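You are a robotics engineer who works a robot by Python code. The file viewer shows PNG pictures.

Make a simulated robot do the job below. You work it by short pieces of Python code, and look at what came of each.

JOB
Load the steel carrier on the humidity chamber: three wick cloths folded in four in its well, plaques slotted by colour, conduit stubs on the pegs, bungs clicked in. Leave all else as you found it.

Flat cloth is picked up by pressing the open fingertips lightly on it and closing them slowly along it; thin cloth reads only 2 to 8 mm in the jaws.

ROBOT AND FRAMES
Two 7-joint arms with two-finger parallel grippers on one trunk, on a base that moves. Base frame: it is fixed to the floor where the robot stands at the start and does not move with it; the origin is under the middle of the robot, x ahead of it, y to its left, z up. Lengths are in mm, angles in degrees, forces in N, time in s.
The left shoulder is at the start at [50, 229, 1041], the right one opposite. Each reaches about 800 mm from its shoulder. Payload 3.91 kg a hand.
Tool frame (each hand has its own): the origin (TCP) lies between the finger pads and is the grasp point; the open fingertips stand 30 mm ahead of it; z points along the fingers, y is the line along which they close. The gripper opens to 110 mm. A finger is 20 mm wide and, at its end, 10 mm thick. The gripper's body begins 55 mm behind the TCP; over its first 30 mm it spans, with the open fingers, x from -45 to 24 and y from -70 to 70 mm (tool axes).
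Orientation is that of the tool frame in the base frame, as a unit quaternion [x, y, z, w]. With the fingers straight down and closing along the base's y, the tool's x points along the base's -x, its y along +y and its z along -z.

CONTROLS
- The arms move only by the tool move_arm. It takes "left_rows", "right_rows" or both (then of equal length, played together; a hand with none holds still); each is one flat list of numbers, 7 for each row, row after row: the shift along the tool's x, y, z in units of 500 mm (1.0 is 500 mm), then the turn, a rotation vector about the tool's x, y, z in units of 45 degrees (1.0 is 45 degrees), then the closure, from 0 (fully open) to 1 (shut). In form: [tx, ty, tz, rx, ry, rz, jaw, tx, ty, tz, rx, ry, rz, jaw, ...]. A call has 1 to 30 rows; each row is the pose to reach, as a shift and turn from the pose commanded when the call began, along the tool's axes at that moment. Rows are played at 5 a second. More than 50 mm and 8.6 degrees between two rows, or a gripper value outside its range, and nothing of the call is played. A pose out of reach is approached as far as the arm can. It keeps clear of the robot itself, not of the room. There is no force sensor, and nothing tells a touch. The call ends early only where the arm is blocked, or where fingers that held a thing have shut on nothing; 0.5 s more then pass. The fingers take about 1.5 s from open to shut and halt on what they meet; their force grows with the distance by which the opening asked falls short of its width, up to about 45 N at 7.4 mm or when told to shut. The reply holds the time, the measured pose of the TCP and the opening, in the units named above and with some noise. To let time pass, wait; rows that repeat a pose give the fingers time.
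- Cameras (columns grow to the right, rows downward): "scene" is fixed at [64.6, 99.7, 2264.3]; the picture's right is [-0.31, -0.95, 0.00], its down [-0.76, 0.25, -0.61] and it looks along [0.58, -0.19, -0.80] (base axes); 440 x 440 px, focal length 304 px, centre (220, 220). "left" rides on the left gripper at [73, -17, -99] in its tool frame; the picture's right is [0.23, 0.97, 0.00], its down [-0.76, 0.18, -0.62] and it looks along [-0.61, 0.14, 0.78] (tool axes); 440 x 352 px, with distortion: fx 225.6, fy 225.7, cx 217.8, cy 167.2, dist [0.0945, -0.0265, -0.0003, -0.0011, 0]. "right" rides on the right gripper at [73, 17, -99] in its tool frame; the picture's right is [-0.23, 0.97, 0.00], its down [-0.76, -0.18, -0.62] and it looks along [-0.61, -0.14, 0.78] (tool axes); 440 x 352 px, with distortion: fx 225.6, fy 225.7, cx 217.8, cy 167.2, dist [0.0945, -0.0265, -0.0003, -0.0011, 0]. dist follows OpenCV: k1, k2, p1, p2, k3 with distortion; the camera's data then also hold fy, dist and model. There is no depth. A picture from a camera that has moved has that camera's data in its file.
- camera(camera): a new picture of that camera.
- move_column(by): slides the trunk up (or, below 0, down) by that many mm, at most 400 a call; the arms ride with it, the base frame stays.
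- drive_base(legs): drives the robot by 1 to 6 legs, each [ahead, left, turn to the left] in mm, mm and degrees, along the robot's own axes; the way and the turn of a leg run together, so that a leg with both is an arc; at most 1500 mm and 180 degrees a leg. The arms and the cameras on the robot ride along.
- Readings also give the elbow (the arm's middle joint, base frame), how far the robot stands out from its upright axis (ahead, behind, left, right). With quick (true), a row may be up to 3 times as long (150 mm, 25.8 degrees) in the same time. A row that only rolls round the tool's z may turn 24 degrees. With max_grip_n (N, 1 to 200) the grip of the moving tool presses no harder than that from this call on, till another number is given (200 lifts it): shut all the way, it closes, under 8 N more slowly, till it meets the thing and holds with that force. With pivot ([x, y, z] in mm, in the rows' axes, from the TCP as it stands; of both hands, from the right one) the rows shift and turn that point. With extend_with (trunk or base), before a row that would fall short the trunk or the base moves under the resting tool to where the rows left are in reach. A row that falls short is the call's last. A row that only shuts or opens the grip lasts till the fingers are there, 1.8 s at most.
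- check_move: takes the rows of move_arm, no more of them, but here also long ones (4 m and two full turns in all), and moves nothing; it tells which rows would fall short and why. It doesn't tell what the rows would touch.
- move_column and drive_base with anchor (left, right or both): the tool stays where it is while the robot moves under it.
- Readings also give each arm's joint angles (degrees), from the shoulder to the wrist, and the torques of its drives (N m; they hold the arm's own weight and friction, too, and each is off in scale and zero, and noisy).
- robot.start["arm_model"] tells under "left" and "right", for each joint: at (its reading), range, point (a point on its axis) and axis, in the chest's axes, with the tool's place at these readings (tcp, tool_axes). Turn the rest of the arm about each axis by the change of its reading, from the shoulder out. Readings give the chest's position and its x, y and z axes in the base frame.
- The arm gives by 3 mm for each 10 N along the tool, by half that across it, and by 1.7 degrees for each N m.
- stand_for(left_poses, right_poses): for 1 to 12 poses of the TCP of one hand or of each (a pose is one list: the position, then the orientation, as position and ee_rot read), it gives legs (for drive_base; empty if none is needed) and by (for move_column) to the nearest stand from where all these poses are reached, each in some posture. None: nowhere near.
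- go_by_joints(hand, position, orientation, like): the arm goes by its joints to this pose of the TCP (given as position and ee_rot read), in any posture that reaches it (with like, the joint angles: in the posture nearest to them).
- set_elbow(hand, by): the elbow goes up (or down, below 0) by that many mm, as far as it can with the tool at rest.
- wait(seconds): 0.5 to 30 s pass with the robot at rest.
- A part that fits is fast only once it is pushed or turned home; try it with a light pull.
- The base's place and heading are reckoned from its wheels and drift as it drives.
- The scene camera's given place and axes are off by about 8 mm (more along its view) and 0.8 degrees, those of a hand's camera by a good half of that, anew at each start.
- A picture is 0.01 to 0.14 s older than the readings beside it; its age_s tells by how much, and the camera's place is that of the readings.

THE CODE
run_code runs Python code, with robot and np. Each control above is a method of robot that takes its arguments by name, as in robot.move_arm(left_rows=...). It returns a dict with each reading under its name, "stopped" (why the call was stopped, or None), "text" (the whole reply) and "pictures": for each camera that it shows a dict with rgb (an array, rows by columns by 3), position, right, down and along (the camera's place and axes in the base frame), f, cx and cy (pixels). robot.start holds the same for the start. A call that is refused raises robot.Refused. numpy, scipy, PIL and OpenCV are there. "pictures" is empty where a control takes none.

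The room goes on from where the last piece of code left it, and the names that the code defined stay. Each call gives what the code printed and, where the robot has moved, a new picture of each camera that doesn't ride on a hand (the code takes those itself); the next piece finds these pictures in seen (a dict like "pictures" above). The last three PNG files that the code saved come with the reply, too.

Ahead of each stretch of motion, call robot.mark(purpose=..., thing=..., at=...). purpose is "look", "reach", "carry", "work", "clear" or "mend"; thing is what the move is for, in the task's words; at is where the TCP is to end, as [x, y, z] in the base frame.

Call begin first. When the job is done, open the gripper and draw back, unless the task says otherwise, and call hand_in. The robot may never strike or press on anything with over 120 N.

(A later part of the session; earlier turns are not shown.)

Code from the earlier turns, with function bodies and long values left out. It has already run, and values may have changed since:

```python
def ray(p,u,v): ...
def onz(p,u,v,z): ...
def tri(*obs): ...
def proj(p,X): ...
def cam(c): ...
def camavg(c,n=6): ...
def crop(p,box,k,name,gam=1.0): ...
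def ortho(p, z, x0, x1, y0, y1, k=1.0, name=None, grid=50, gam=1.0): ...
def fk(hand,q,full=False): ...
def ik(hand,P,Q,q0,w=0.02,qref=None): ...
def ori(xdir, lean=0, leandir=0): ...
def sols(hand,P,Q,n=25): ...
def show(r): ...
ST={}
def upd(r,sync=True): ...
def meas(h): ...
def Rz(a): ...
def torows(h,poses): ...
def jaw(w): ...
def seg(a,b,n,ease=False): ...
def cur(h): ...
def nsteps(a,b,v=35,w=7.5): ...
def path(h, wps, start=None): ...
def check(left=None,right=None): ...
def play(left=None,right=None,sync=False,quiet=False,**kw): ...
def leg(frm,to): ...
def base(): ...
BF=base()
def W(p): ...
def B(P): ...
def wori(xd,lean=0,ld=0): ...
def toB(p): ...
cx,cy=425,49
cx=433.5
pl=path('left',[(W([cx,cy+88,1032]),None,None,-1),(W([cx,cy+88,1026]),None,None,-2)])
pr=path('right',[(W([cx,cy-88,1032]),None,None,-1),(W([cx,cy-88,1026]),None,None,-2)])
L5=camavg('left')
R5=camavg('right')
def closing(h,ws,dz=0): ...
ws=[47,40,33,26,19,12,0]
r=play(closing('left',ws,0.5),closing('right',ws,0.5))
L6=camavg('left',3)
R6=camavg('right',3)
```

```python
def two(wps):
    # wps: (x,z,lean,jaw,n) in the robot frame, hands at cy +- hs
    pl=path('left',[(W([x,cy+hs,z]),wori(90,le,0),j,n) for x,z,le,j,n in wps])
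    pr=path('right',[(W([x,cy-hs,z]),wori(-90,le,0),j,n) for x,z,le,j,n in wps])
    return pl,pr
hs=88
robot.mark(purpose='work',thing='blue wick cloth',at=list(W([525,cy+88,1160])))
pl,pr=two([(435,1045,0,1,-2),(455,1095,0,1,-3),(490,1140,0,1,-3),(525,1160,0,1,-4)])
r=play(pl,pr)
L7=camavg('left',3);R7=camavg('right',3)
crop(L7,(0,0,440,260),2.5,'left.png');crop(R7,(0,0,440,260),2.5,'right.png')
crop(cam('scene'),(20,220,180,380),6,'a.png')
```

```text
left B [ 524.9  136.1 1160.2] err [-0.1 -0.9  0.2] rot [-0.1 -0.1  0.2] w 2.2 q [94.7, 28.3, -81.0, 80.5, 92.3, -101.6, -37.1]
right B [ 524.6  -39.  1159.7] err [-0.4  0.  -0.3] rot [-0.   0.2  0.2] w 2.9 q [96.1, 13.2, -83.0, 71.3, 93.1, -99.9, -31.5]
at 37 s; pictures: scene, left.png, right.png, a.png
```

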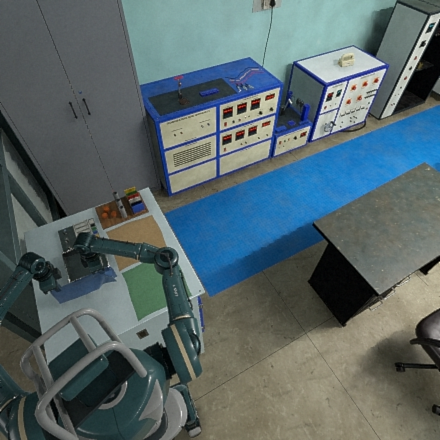

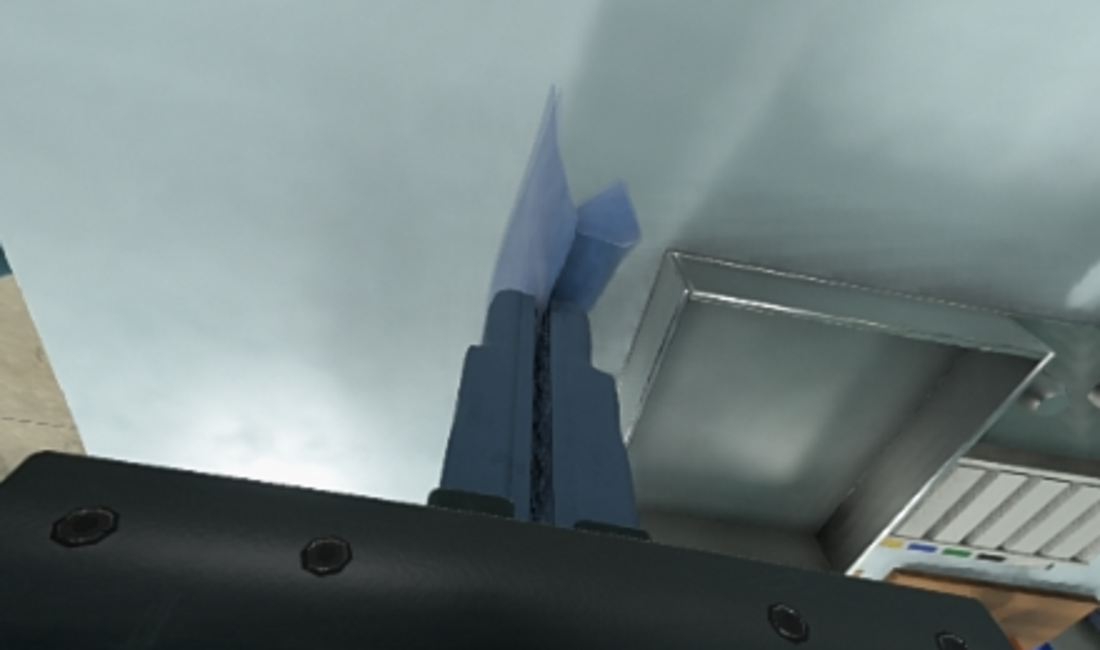

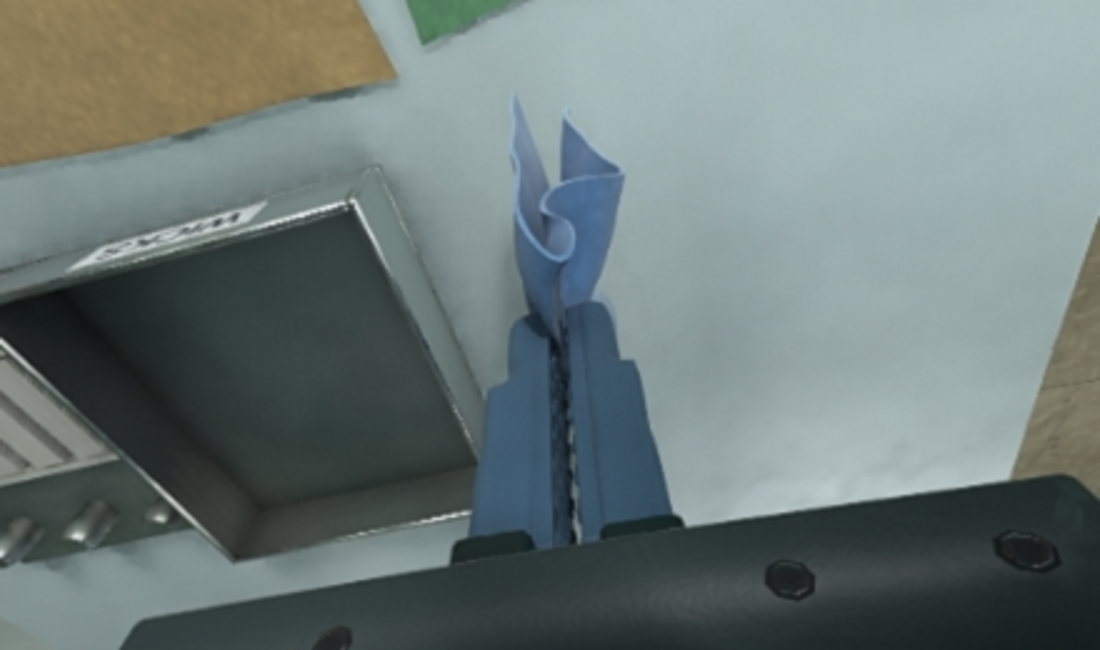

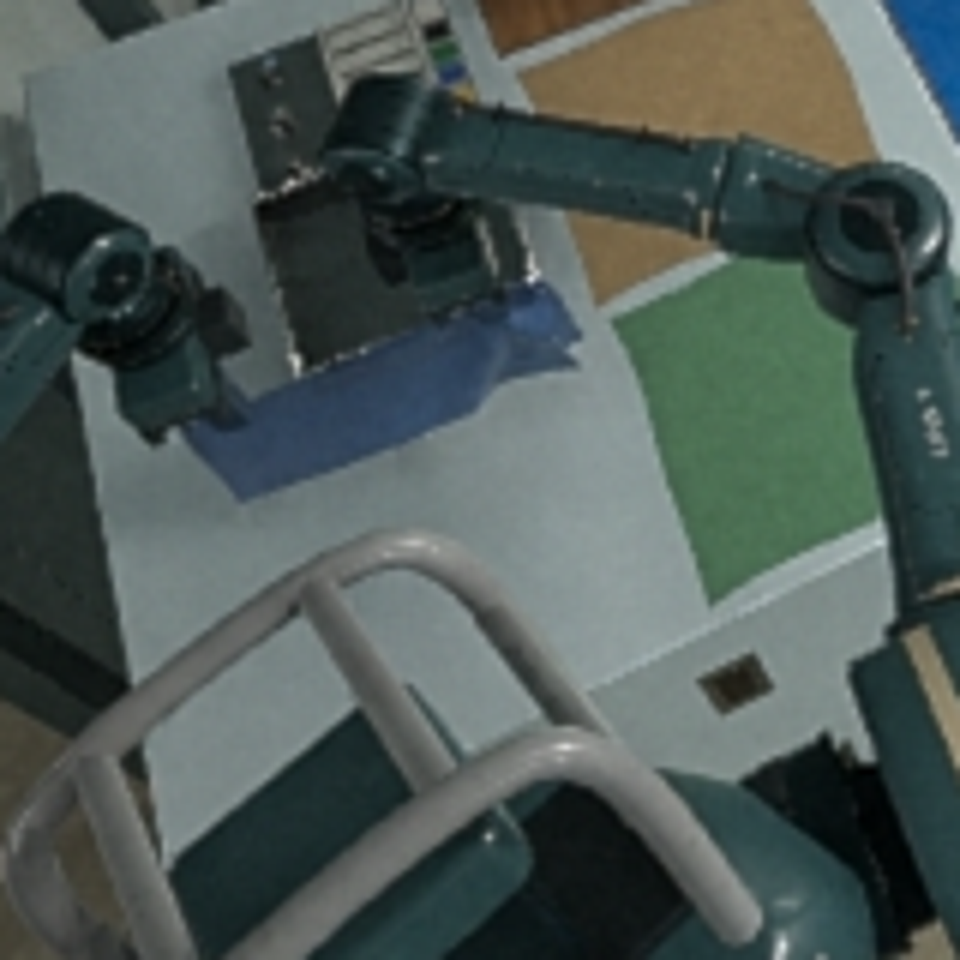

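```python
ZT=997.
def tip(x,h,le):
    # TCP (x,z) for a fingertip at x, h over the table, lean le forward
    a=np.radians(le);return x-30*np.sin(a),ZT+h+30*np.cos(a),le
robot.mark(purpose='work',thing='blue wick cloth',at=list(W([366,cy+88,1036])))
wps=[(*tip(x,h,le),1,n) for x,h,le,n in ((505,108,6,-3),(472,74,16,-4),(435,42,28,-4),(402,21,38,-4),(385,17,40,-2))]
pl,pr=two(wps);print(check(pl,pr))
r=play(pl,pr)
L8=camavg('left',3);R8=camavg('right',3)
crop(L8,(0,0,440,260),2.5,'left.png');crop(R8,(0,0,440,260),2.5,'right.png')
crop(cam('scene'),(20,220,180,380),6,'a.png')
```

```text
every row is in reach
left B [ 365.9  136.5 1037.1] err [ 0.2 -0.5  0.1] rot [-0.   0.3  0.2] w 2.2 q [76.6, 45.0, -98.9, 143.4, 30.5, -93.8, 9.6]
right B [ 366.   -38.8 1037.3] err [0.3 0.2 0.3] rot [0.1 0.2 0. ] w 2.9 q [84.2, 20.3, -103.7, 132.4, 38.8, -98.5, 23.5]
at 41 s; pictures: scene, left.png, right.png, a.png
```

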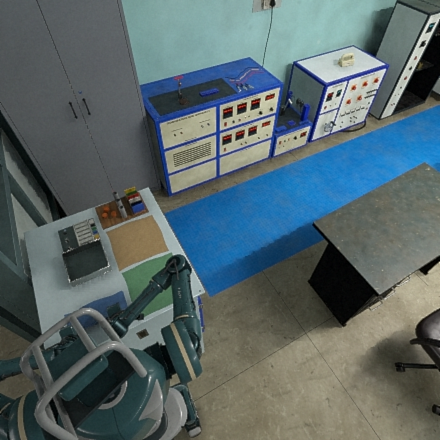

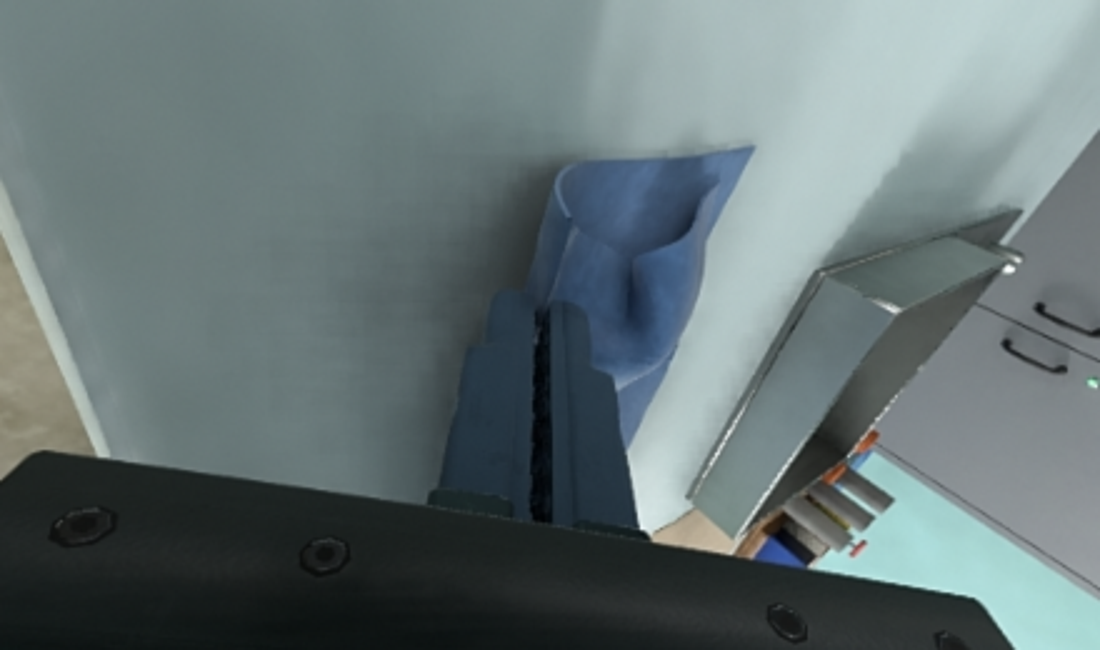

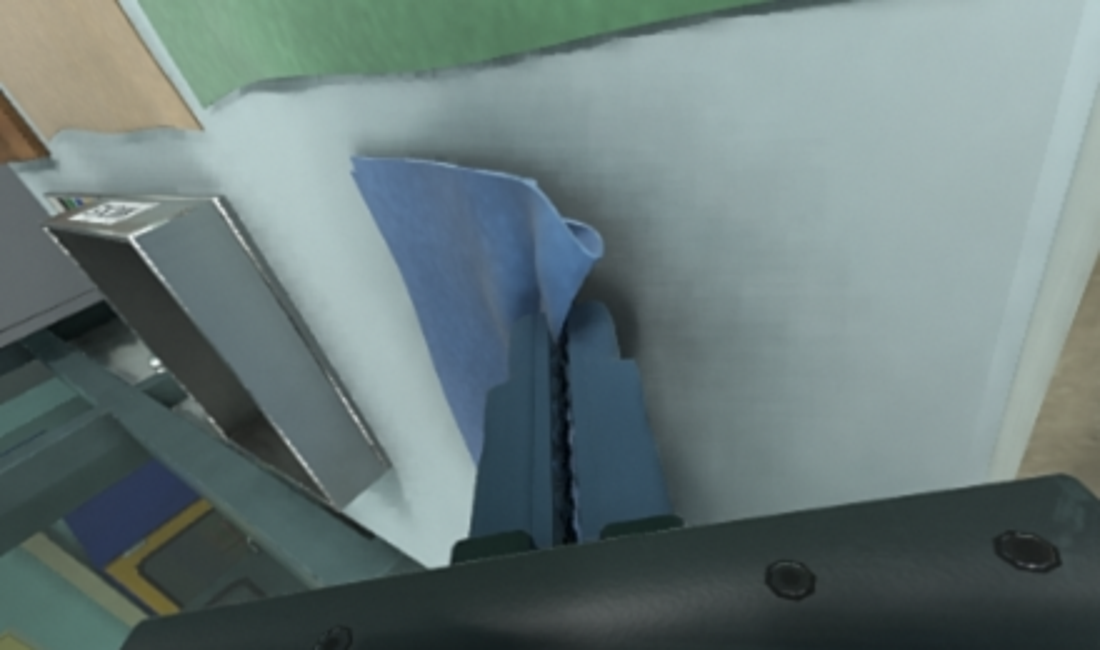

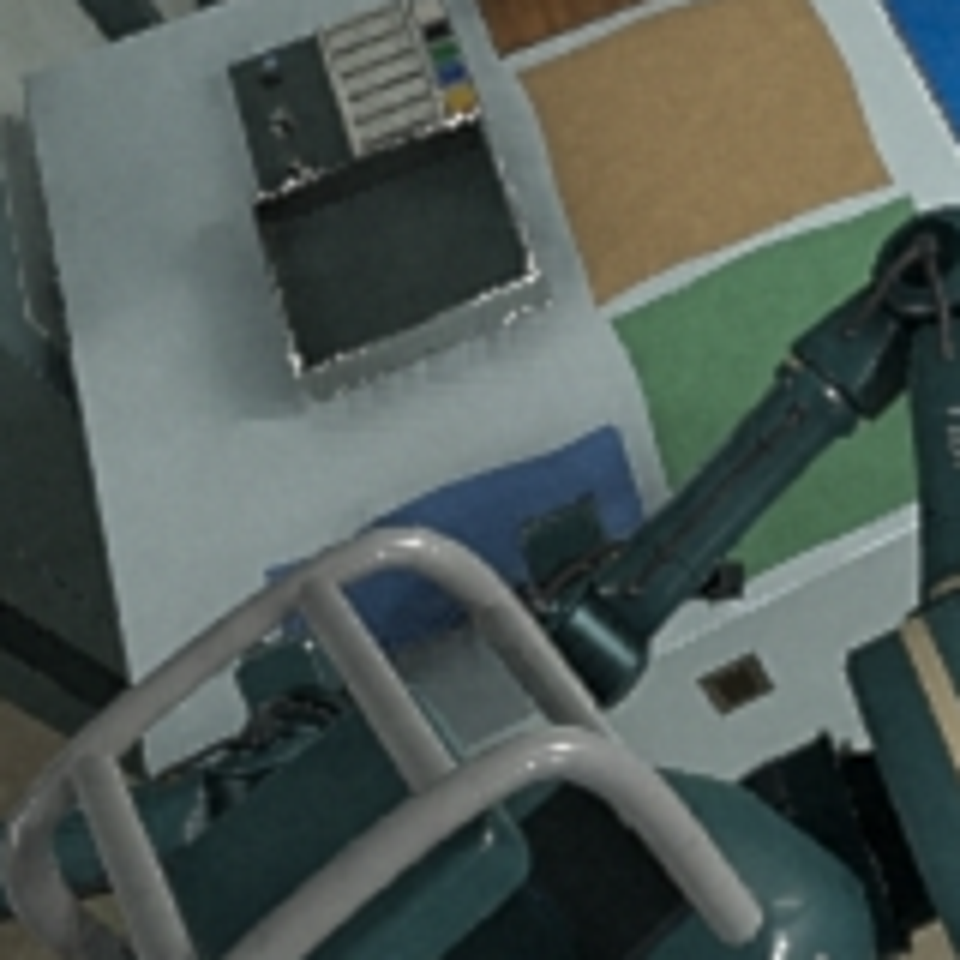

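```python
robot.mark(purpose='clear',thing='blue wick cloth',at=list(W([400,cy+88,1140])))
wps=[(*tip(385,17,40),jaw(20),-1)]+[(*tip(x,h,le),jaw(w),n) for x,h,le,w,n in ((368,22,32,22,-2),(355,34,24,24,-2),(358,62,16,36,-2),(390,120,0,54,-4))]
pl,pr=two(wps);print(check(pl,pr))
r=play(pl,pr)
L9=camavg('left',3);R9=camavg('right',3)
crop(L9,(0,0,440,260),2.5,'left.png');crop(R9,(0,0,440,260),2.5,'right.png')
crop(cam('scene'),(20,220,180,380),6,'a.png')
```

```text
every row is in reach
left B [ 389.3  136.9 1147.4] err [-0.7 -0.1  0.4] rot [-0.3  0.4 -0.4] w 54.2 q [92.2, 40.8, -78.0, 115.2, 97.8, -101.4, -14.9]
right B [ 389.3  -39.  1147.9] err [-0.7  0.   0.9] rot [-0.  0.  0.] w 53.9 q [92.2, 22.5, -78.4, 106.7, 95.6, -101.3, -5.1]
at 43 s; pictures: scene, left.png, right.png, a.png
```

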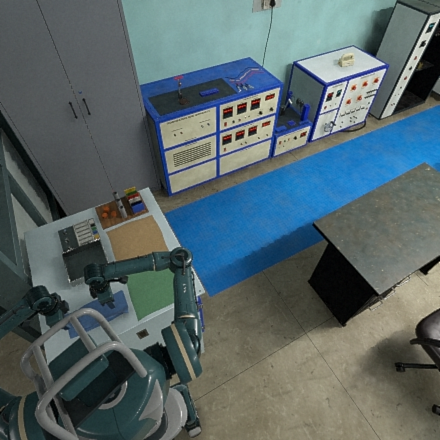

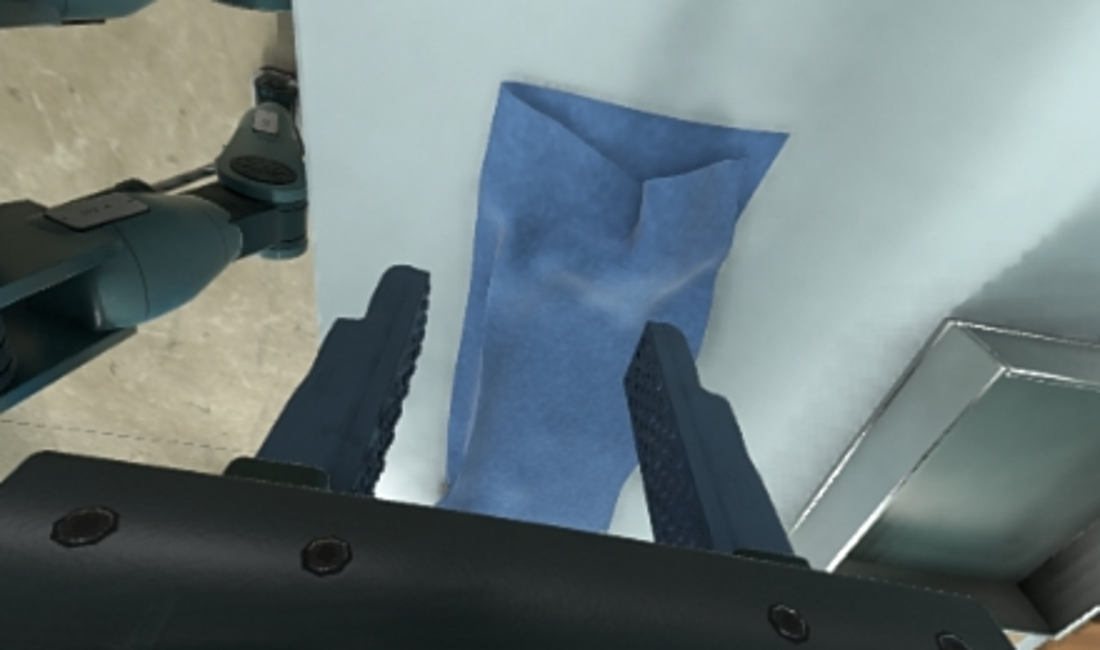

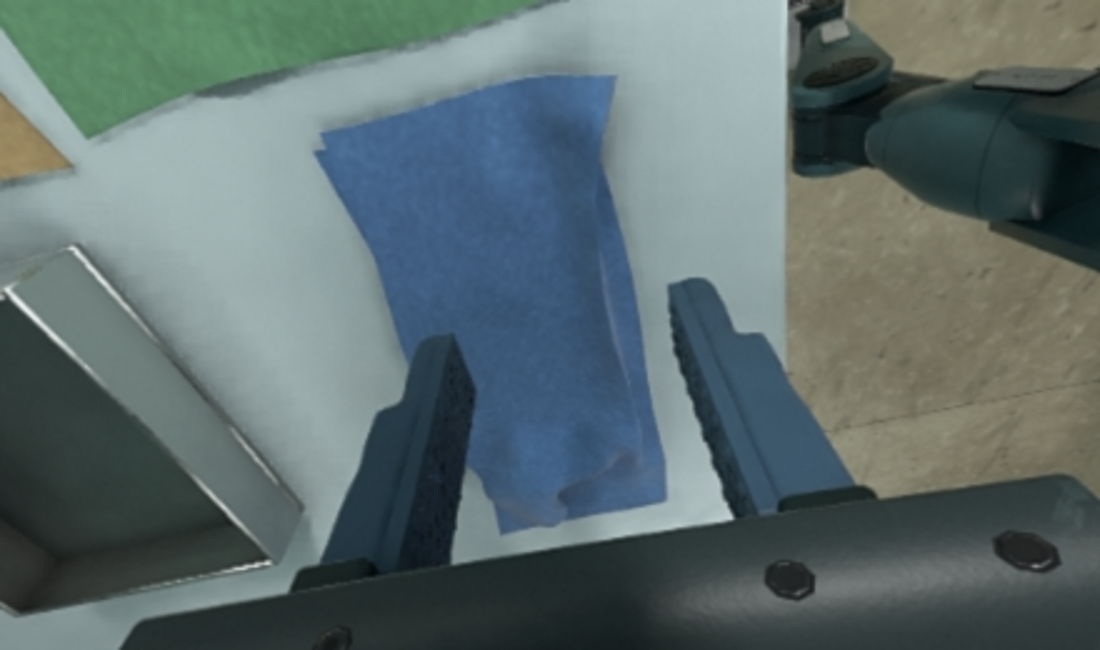

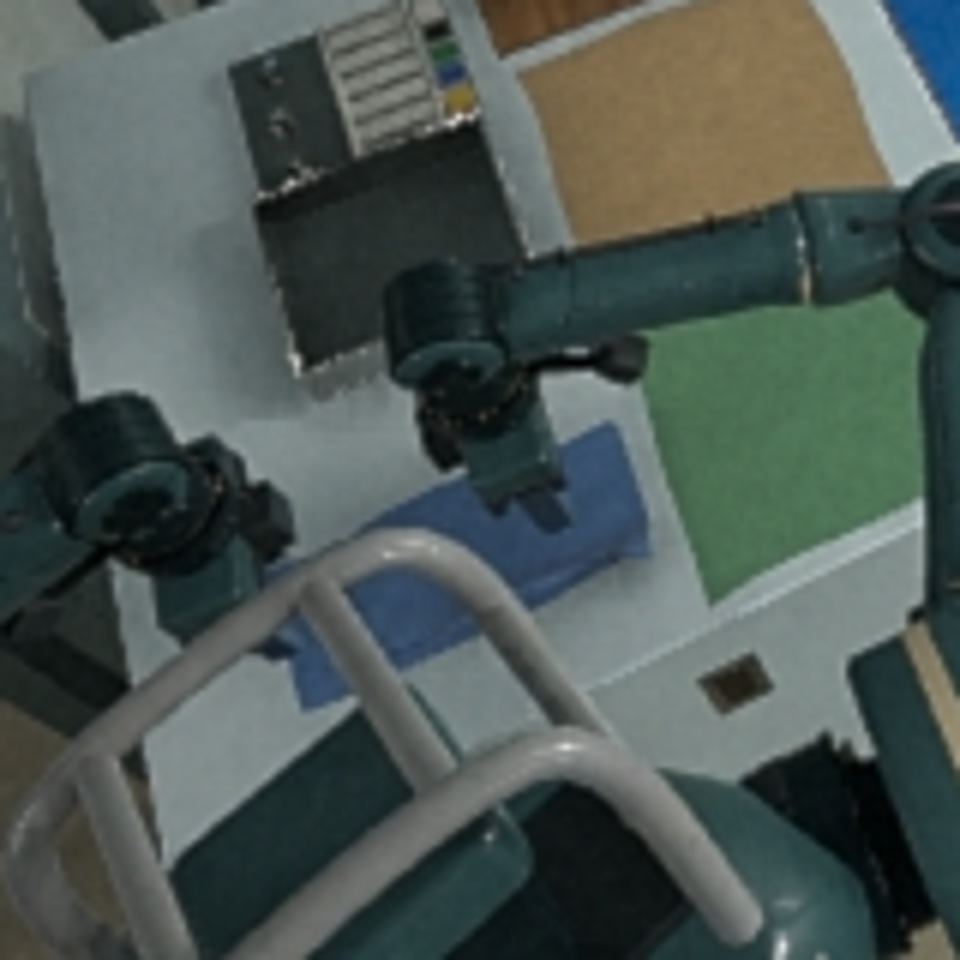

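```python
a=ortho(toB(L9),1000,320,540,-110,210,3,'left.png',25,0.8);b=ortho(toB(R9),1000,320,540,-110,210,3,'right.png',25,0.8)
crop(L9,(160,20,330,220),5,'a.png',0.8)
for n,a,b in (('lower FL',(790,134),(501,534)),('crease L',(502,82),(667,499)),('upper FL',(745,158),(560,524)),('kink',(643,182),(560,495))):
    X,e=tri((L9,a[0]/2.5,a[1]/2.5),(R9,b[0]/2.5,b[1]/2.5));print(n,B(X),e)
```

```text
lower FL [474.1 176.9 993.6] [4.1, 4.1]
crease L [359.8 169.2 990.8] [3.7, 3.7]
upper FL [ 442.5  167.  1007.2] [16.9, 16.9]
kink [425.2 147.9 993.5] [2.6, 2.6]
at 43 s; pictures: left.png, right.png, a.png
```

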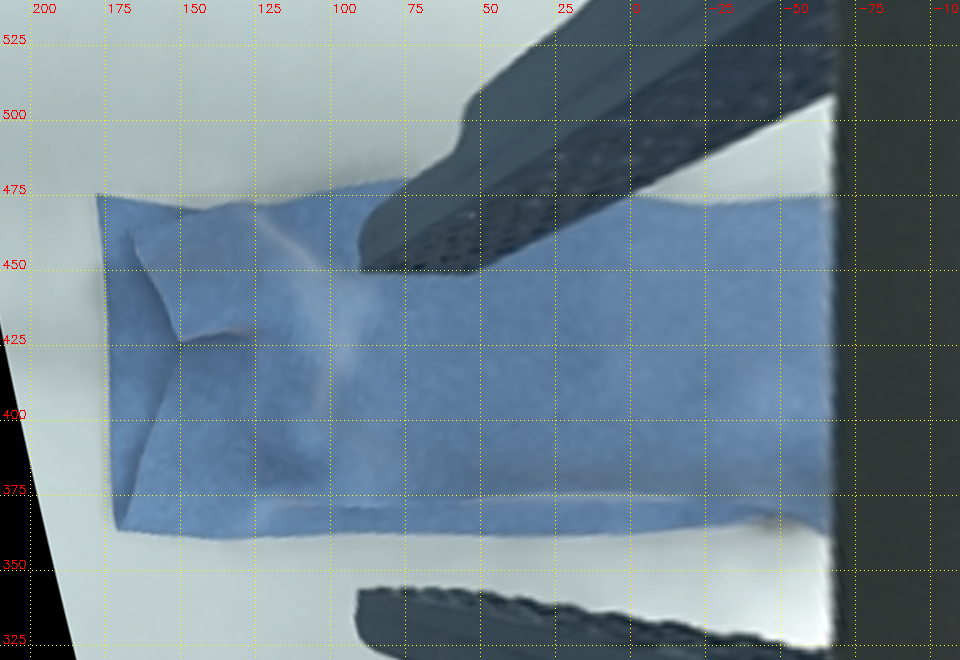

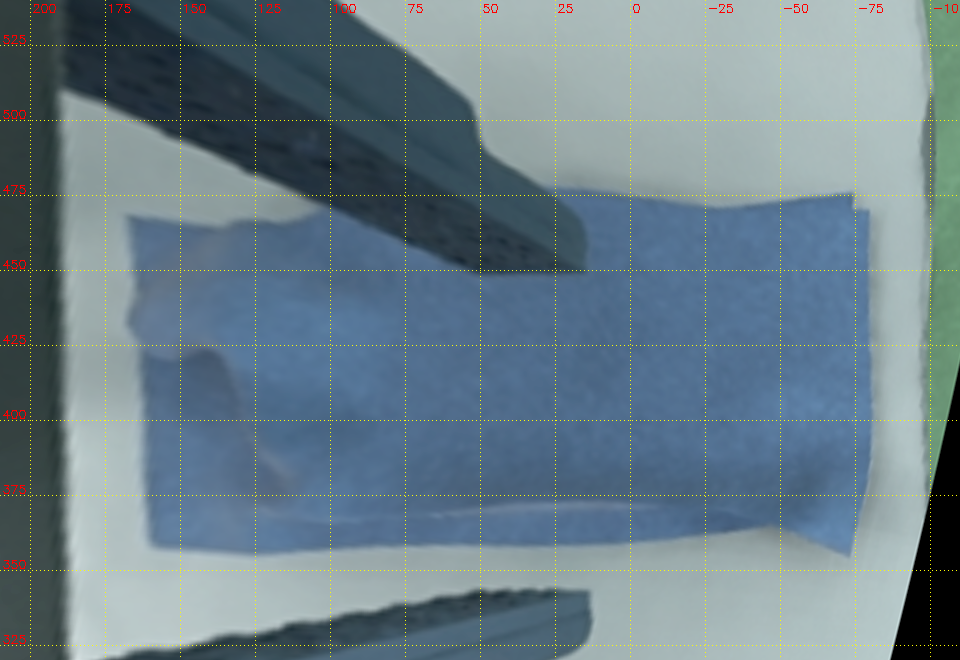

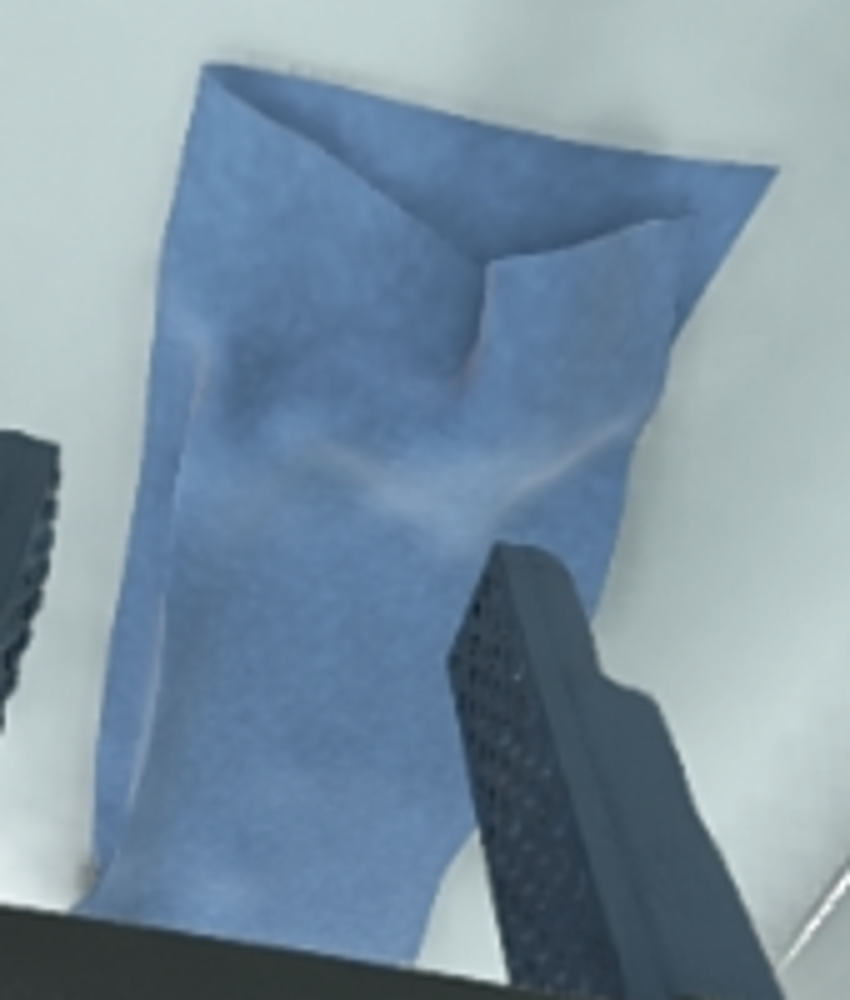

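```python
OFF={'left':np.array([-1.3,4,0]),'right':np.array([2.2,-6,0])}
def hcam(h,n=3):
    p=camavg(h,n);P,Q=meas(h);p['raw']=p['position'].copy();p['P']=P;p['Q']=Q;p['w']=ST[h+'_gripper_width'];p['hand']=h
    p['position']=p['position']+Q@OFF[h];return p
for n,a,b in (('well FL',(1053,354),(234,561)),):
    X,e=tri((L7,a[0]/2.5,a[1]/2.5),(R7,b[0]/2.5,b[1]/2.5));print(n,B(X),e)
print([B(onz(L7,u/2.5,v/2.5,1040)) for u,v in ((1053,354),(689,290),(848,574))],[B(onz(R7,u/2.5,v/2.5,1040)) for u,v in ((234,561),(352,203))])
robot.mark(purpose='reach',thing='blue wick cloth',at=list(W([426,47,1028])))
pr=path('right',[(W([410,-190,1160]),None,None,-6)])
pl=path('left',[(W([405,110,1125]),wori(130),jaw(60),-6),(W([426,47,1060]),wori(172),None,-6),(W([426,47,1042]),wori(180),None,-2)])
pr=pr+[pr[-1]]*(len(pl)-len(pr))
print(check(pl,pr))
r=play(pl,pr)
La=hcam('left')
crop(La,(0,0,440,260),2.5,'left.png');ortho(toB(La),1001,340,540,-110,210,3,'a.png',25,0.8);
```

```text
well FL [ 755.5  123.8 1037.2] [0.8, 0.8]
[array([ 753.6,  124.7, 1040. ]), array([ 590.1,  119.8, 1040. ]), array([ 756.9,  -37.2, 1040. ])] [array([ 751.3,  120.2, 1040. ]), array([ 593.4,  -59.7, 1040. ])]
every row is in reach
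left B [ 425.1   46.9 1042.2] err [-0.9 -0.1  0.2] rot [ 0.1  0.  -0.1] w 60.2 q [83.5, 23.6, -88.1, 101.2, 84.0, -90.5, 77.4]
right B [ 409.7 -189.9 1160.1] err [-0.3  0.1  0.1] rot [0.2 0.  0. ] w 53.9 q [94.2, 48.4, -78.8, 112.7, 98.3, -102.0, -24.6]
at 47 s; pictures: scene, left.png, a.png
```

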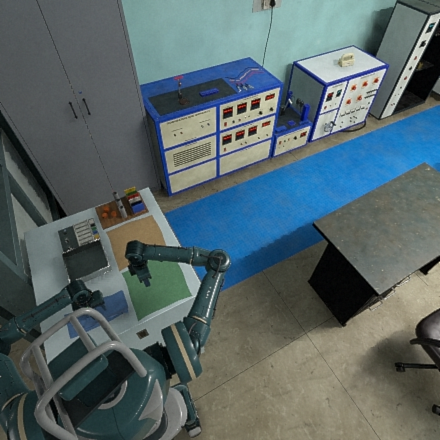

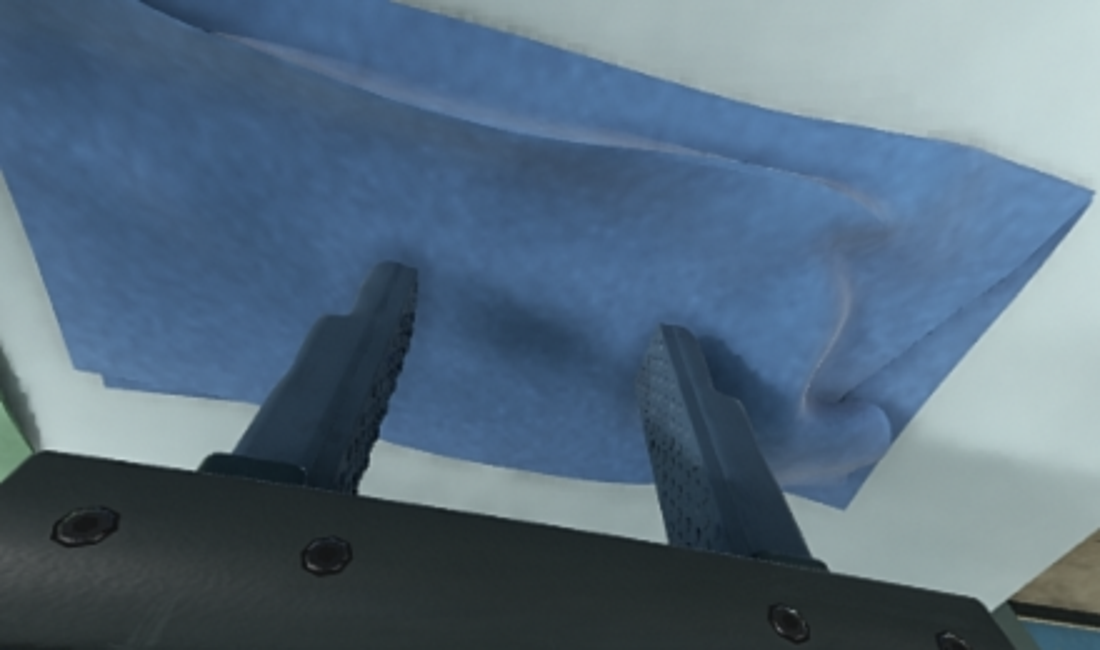

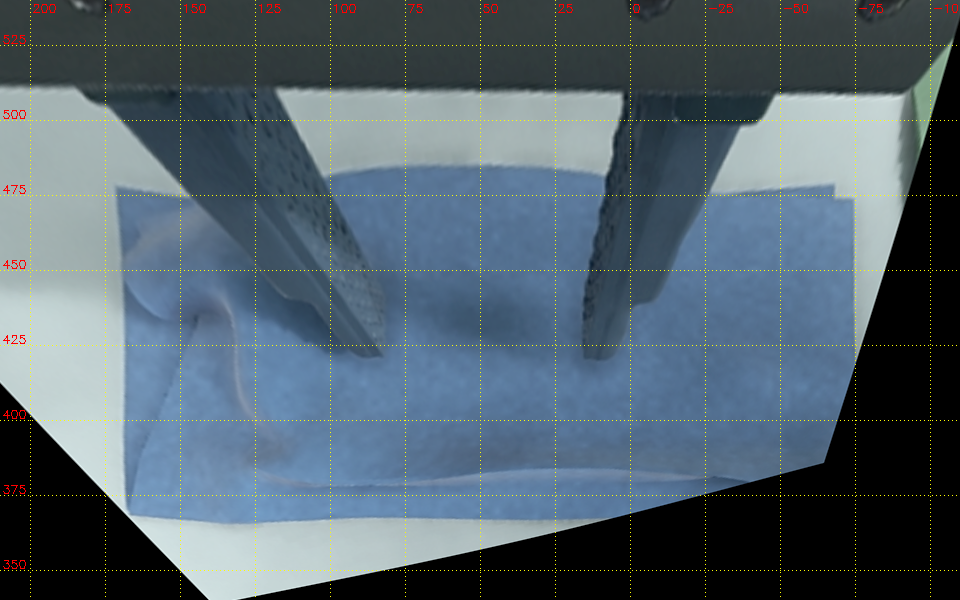

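```python
r=play(path('left',[(W([426,48,1033]),None,None,-1),(W([426,48,1027]),None,None,-2)]));t0=r['time_s']
robot.mark(purpose='work',thing='blue wick cloth',at=list(W([426,48,1028])))
def closing(h,w0,dz=0.0,step=5):
    P,Q,j=cur(h);ws=list(np.arange(w0-step,11,-step))+[0]
    return [(P+[0,0,dz*(i+1)/len(ws)+(0.3 if i%2 else -0.3)],Q,jaw(w)) for i,w in enumerate(ws)]
r=play(closing('left',60));print(r['time_s']-t0)
Lb=hcam('left')
crop(Lb,(0,0,440,260),2.5,'left.png');ortho(toB(Lb),1001,340,540,-110,210,3,'a.png',25,0.8);
```

```text
left B [ 425.7   47.7 1029.1] err [-0.3 -0.3  2.1] rot [ 0.1 -0.1 -0.2] w 60.2 q [82.2, 23.8, -88.9, 100.9, 82.5, -89.4, 76.9]
left B [ 425.4   47.3 1029.4] err [-0.6 -0.7  2.1] rot [-0.2 -0.4  0. ] w 4.2 q [82.1, 23.9, -88.7, 101.2, 82.3, -89.1, 77.2]
8.799999999999997
at 56 s; pictures: scene, left.png, a.png
```

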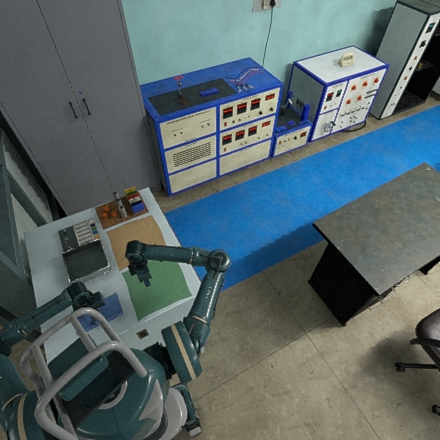

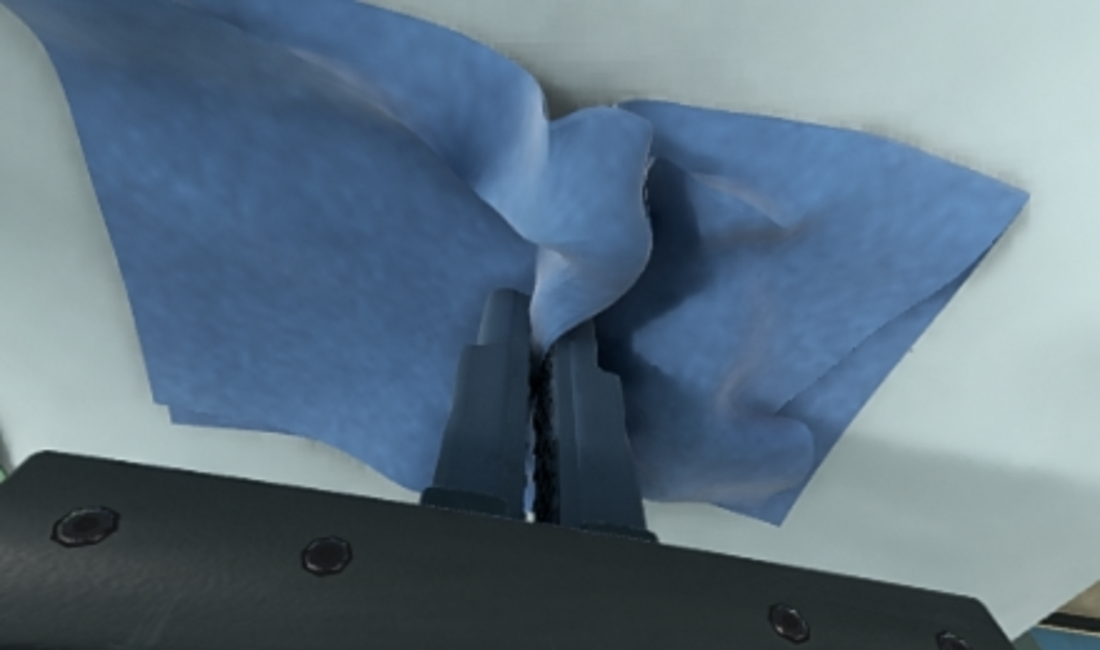

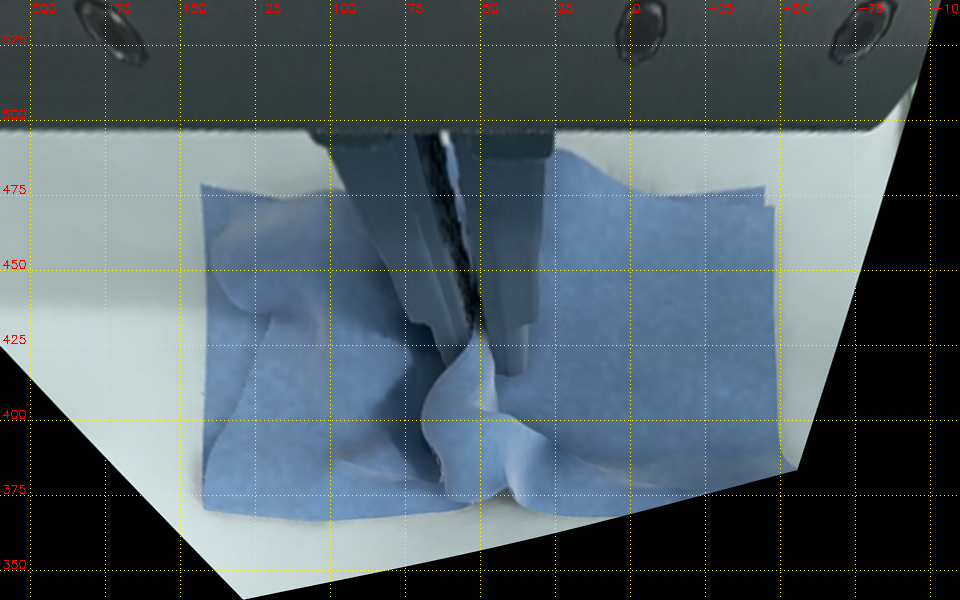

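```python
robot.mark(purpose='carry',thing='blue wick cloth',at=list(W([480,150,1195])))
pl=path('left',[(W([426,48,1050]),None,None,-2),(W([426,48,1130]),None,None,-5),(W([440,75,1175]),wori(155),None,-5),(W([480,150,1195]),wori(90,10,0),None,-10)])
print(check(pl))
r=play(pl)
Lc=hcam('left',1);Rc=hcam('right',1)
crop(Lc,(0,0,440,260),2.5,'left.png');crop(Rc,(0,0,440,260),2.5,'right.png')
crop(camavg('scene',3),(20,220,180,380),6,'a.png')
```

```text
every row is in reach
left B [ 479.3  149.8 1195. ] err [-0.7 -0.2  0. ] rot [ 0.1  0.1 -0.3] w 4.2 q [97.9, 37.6, -78.6, 100.4, 90.1, -100.3, -27.6]
at 63 s; pictures: scene, left.png, right.png, a.png
```

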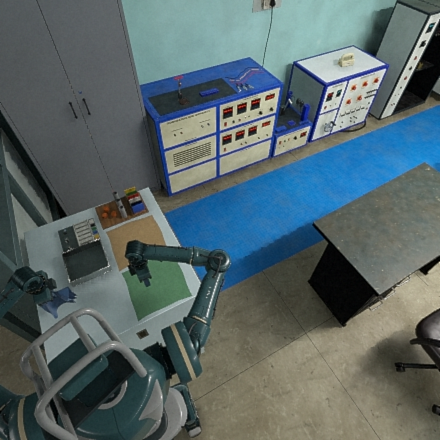

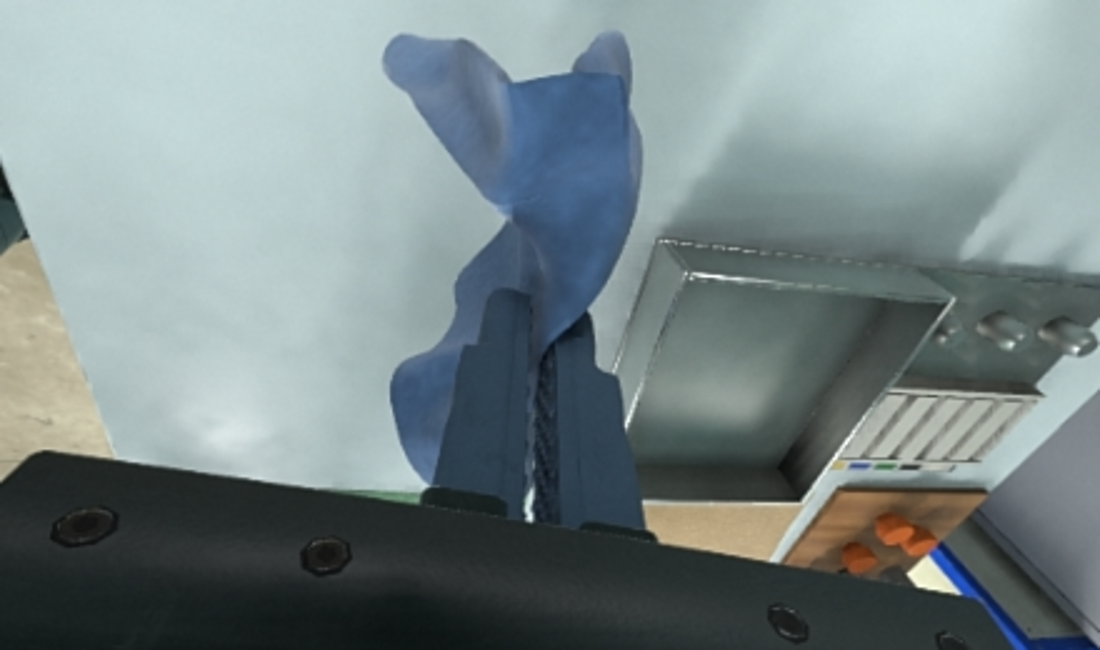

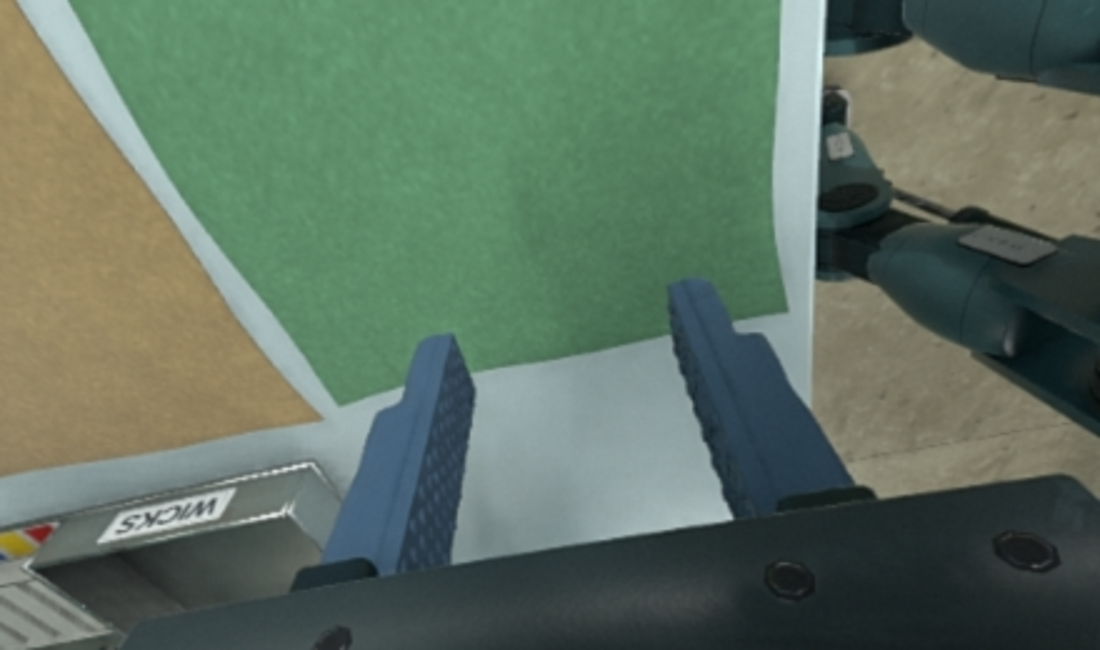

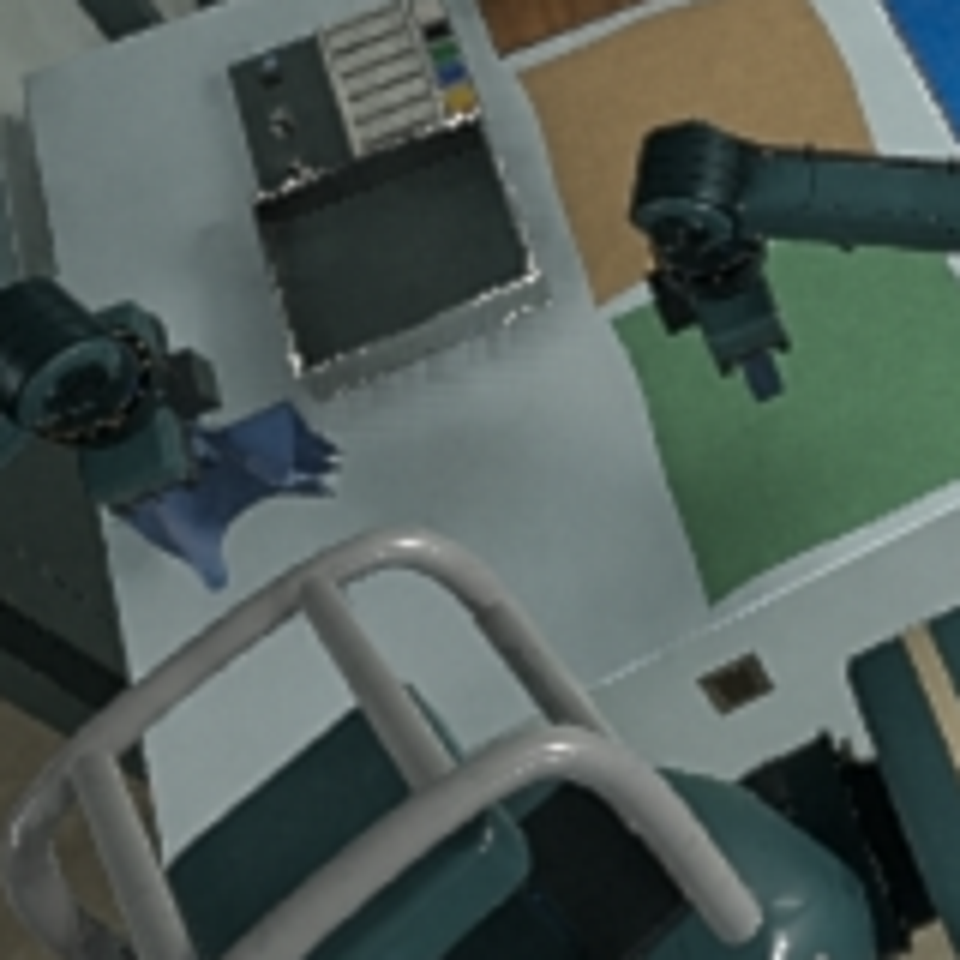

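```python
BF0=BF
robot.mark(purpose='carry',thing='blue wick cloth',at=list(W([700,31,1160])))
r=upd(robot.drive_base(legs=[[-2,-195,0]]));show(r)
BF=base();print(BF,BF0)
Ld=hcam('left',1);Rd=hcam('right',1)
crop(Ld,(0,0,440,260),2.5,'left.png');crop(Rd,(0,0,440,260),2.5,'right.png')
ortho(toB(Ld),1040,520,900,-20,360,2.5,'a.png',25,0.8);
```

```text
stopped None
time_s 65.7
left_position [732.9, 347.3, 1195.0]
left_ee_rot [0.65, 0.755, 0.066, 0.057]
left_gripper_width 4.2
left_joint angles [97.8, 37.7, -78.6, 100.4, 90.1, -100.2, -27.6]
right_position [715.4, 0.5, 1160.1]
right_ee_rot [0.759, -0.651, -0.001, 0.0]
right_gripper_width 53.9
right_joint angles [94.2, 48.4, -78.8, 112.5, 98.3, -102.0, -24.8]
robot x, y, heading [283.4, 127.8, 8.8]
chest position [281.3, 126.1, 1263.9]
stands out [520.0, 300.0, 470.0, 510.0]
trunk travel left (down, up) [-484.0, 19.0]
(array([281.3, 126.1,   0. ]), 8.720024473769067) (array([253.2, 321.8,   0. ]), 8.557112533066444)
at 67 s; pictures: scene, left.png, right.png, a.png
```

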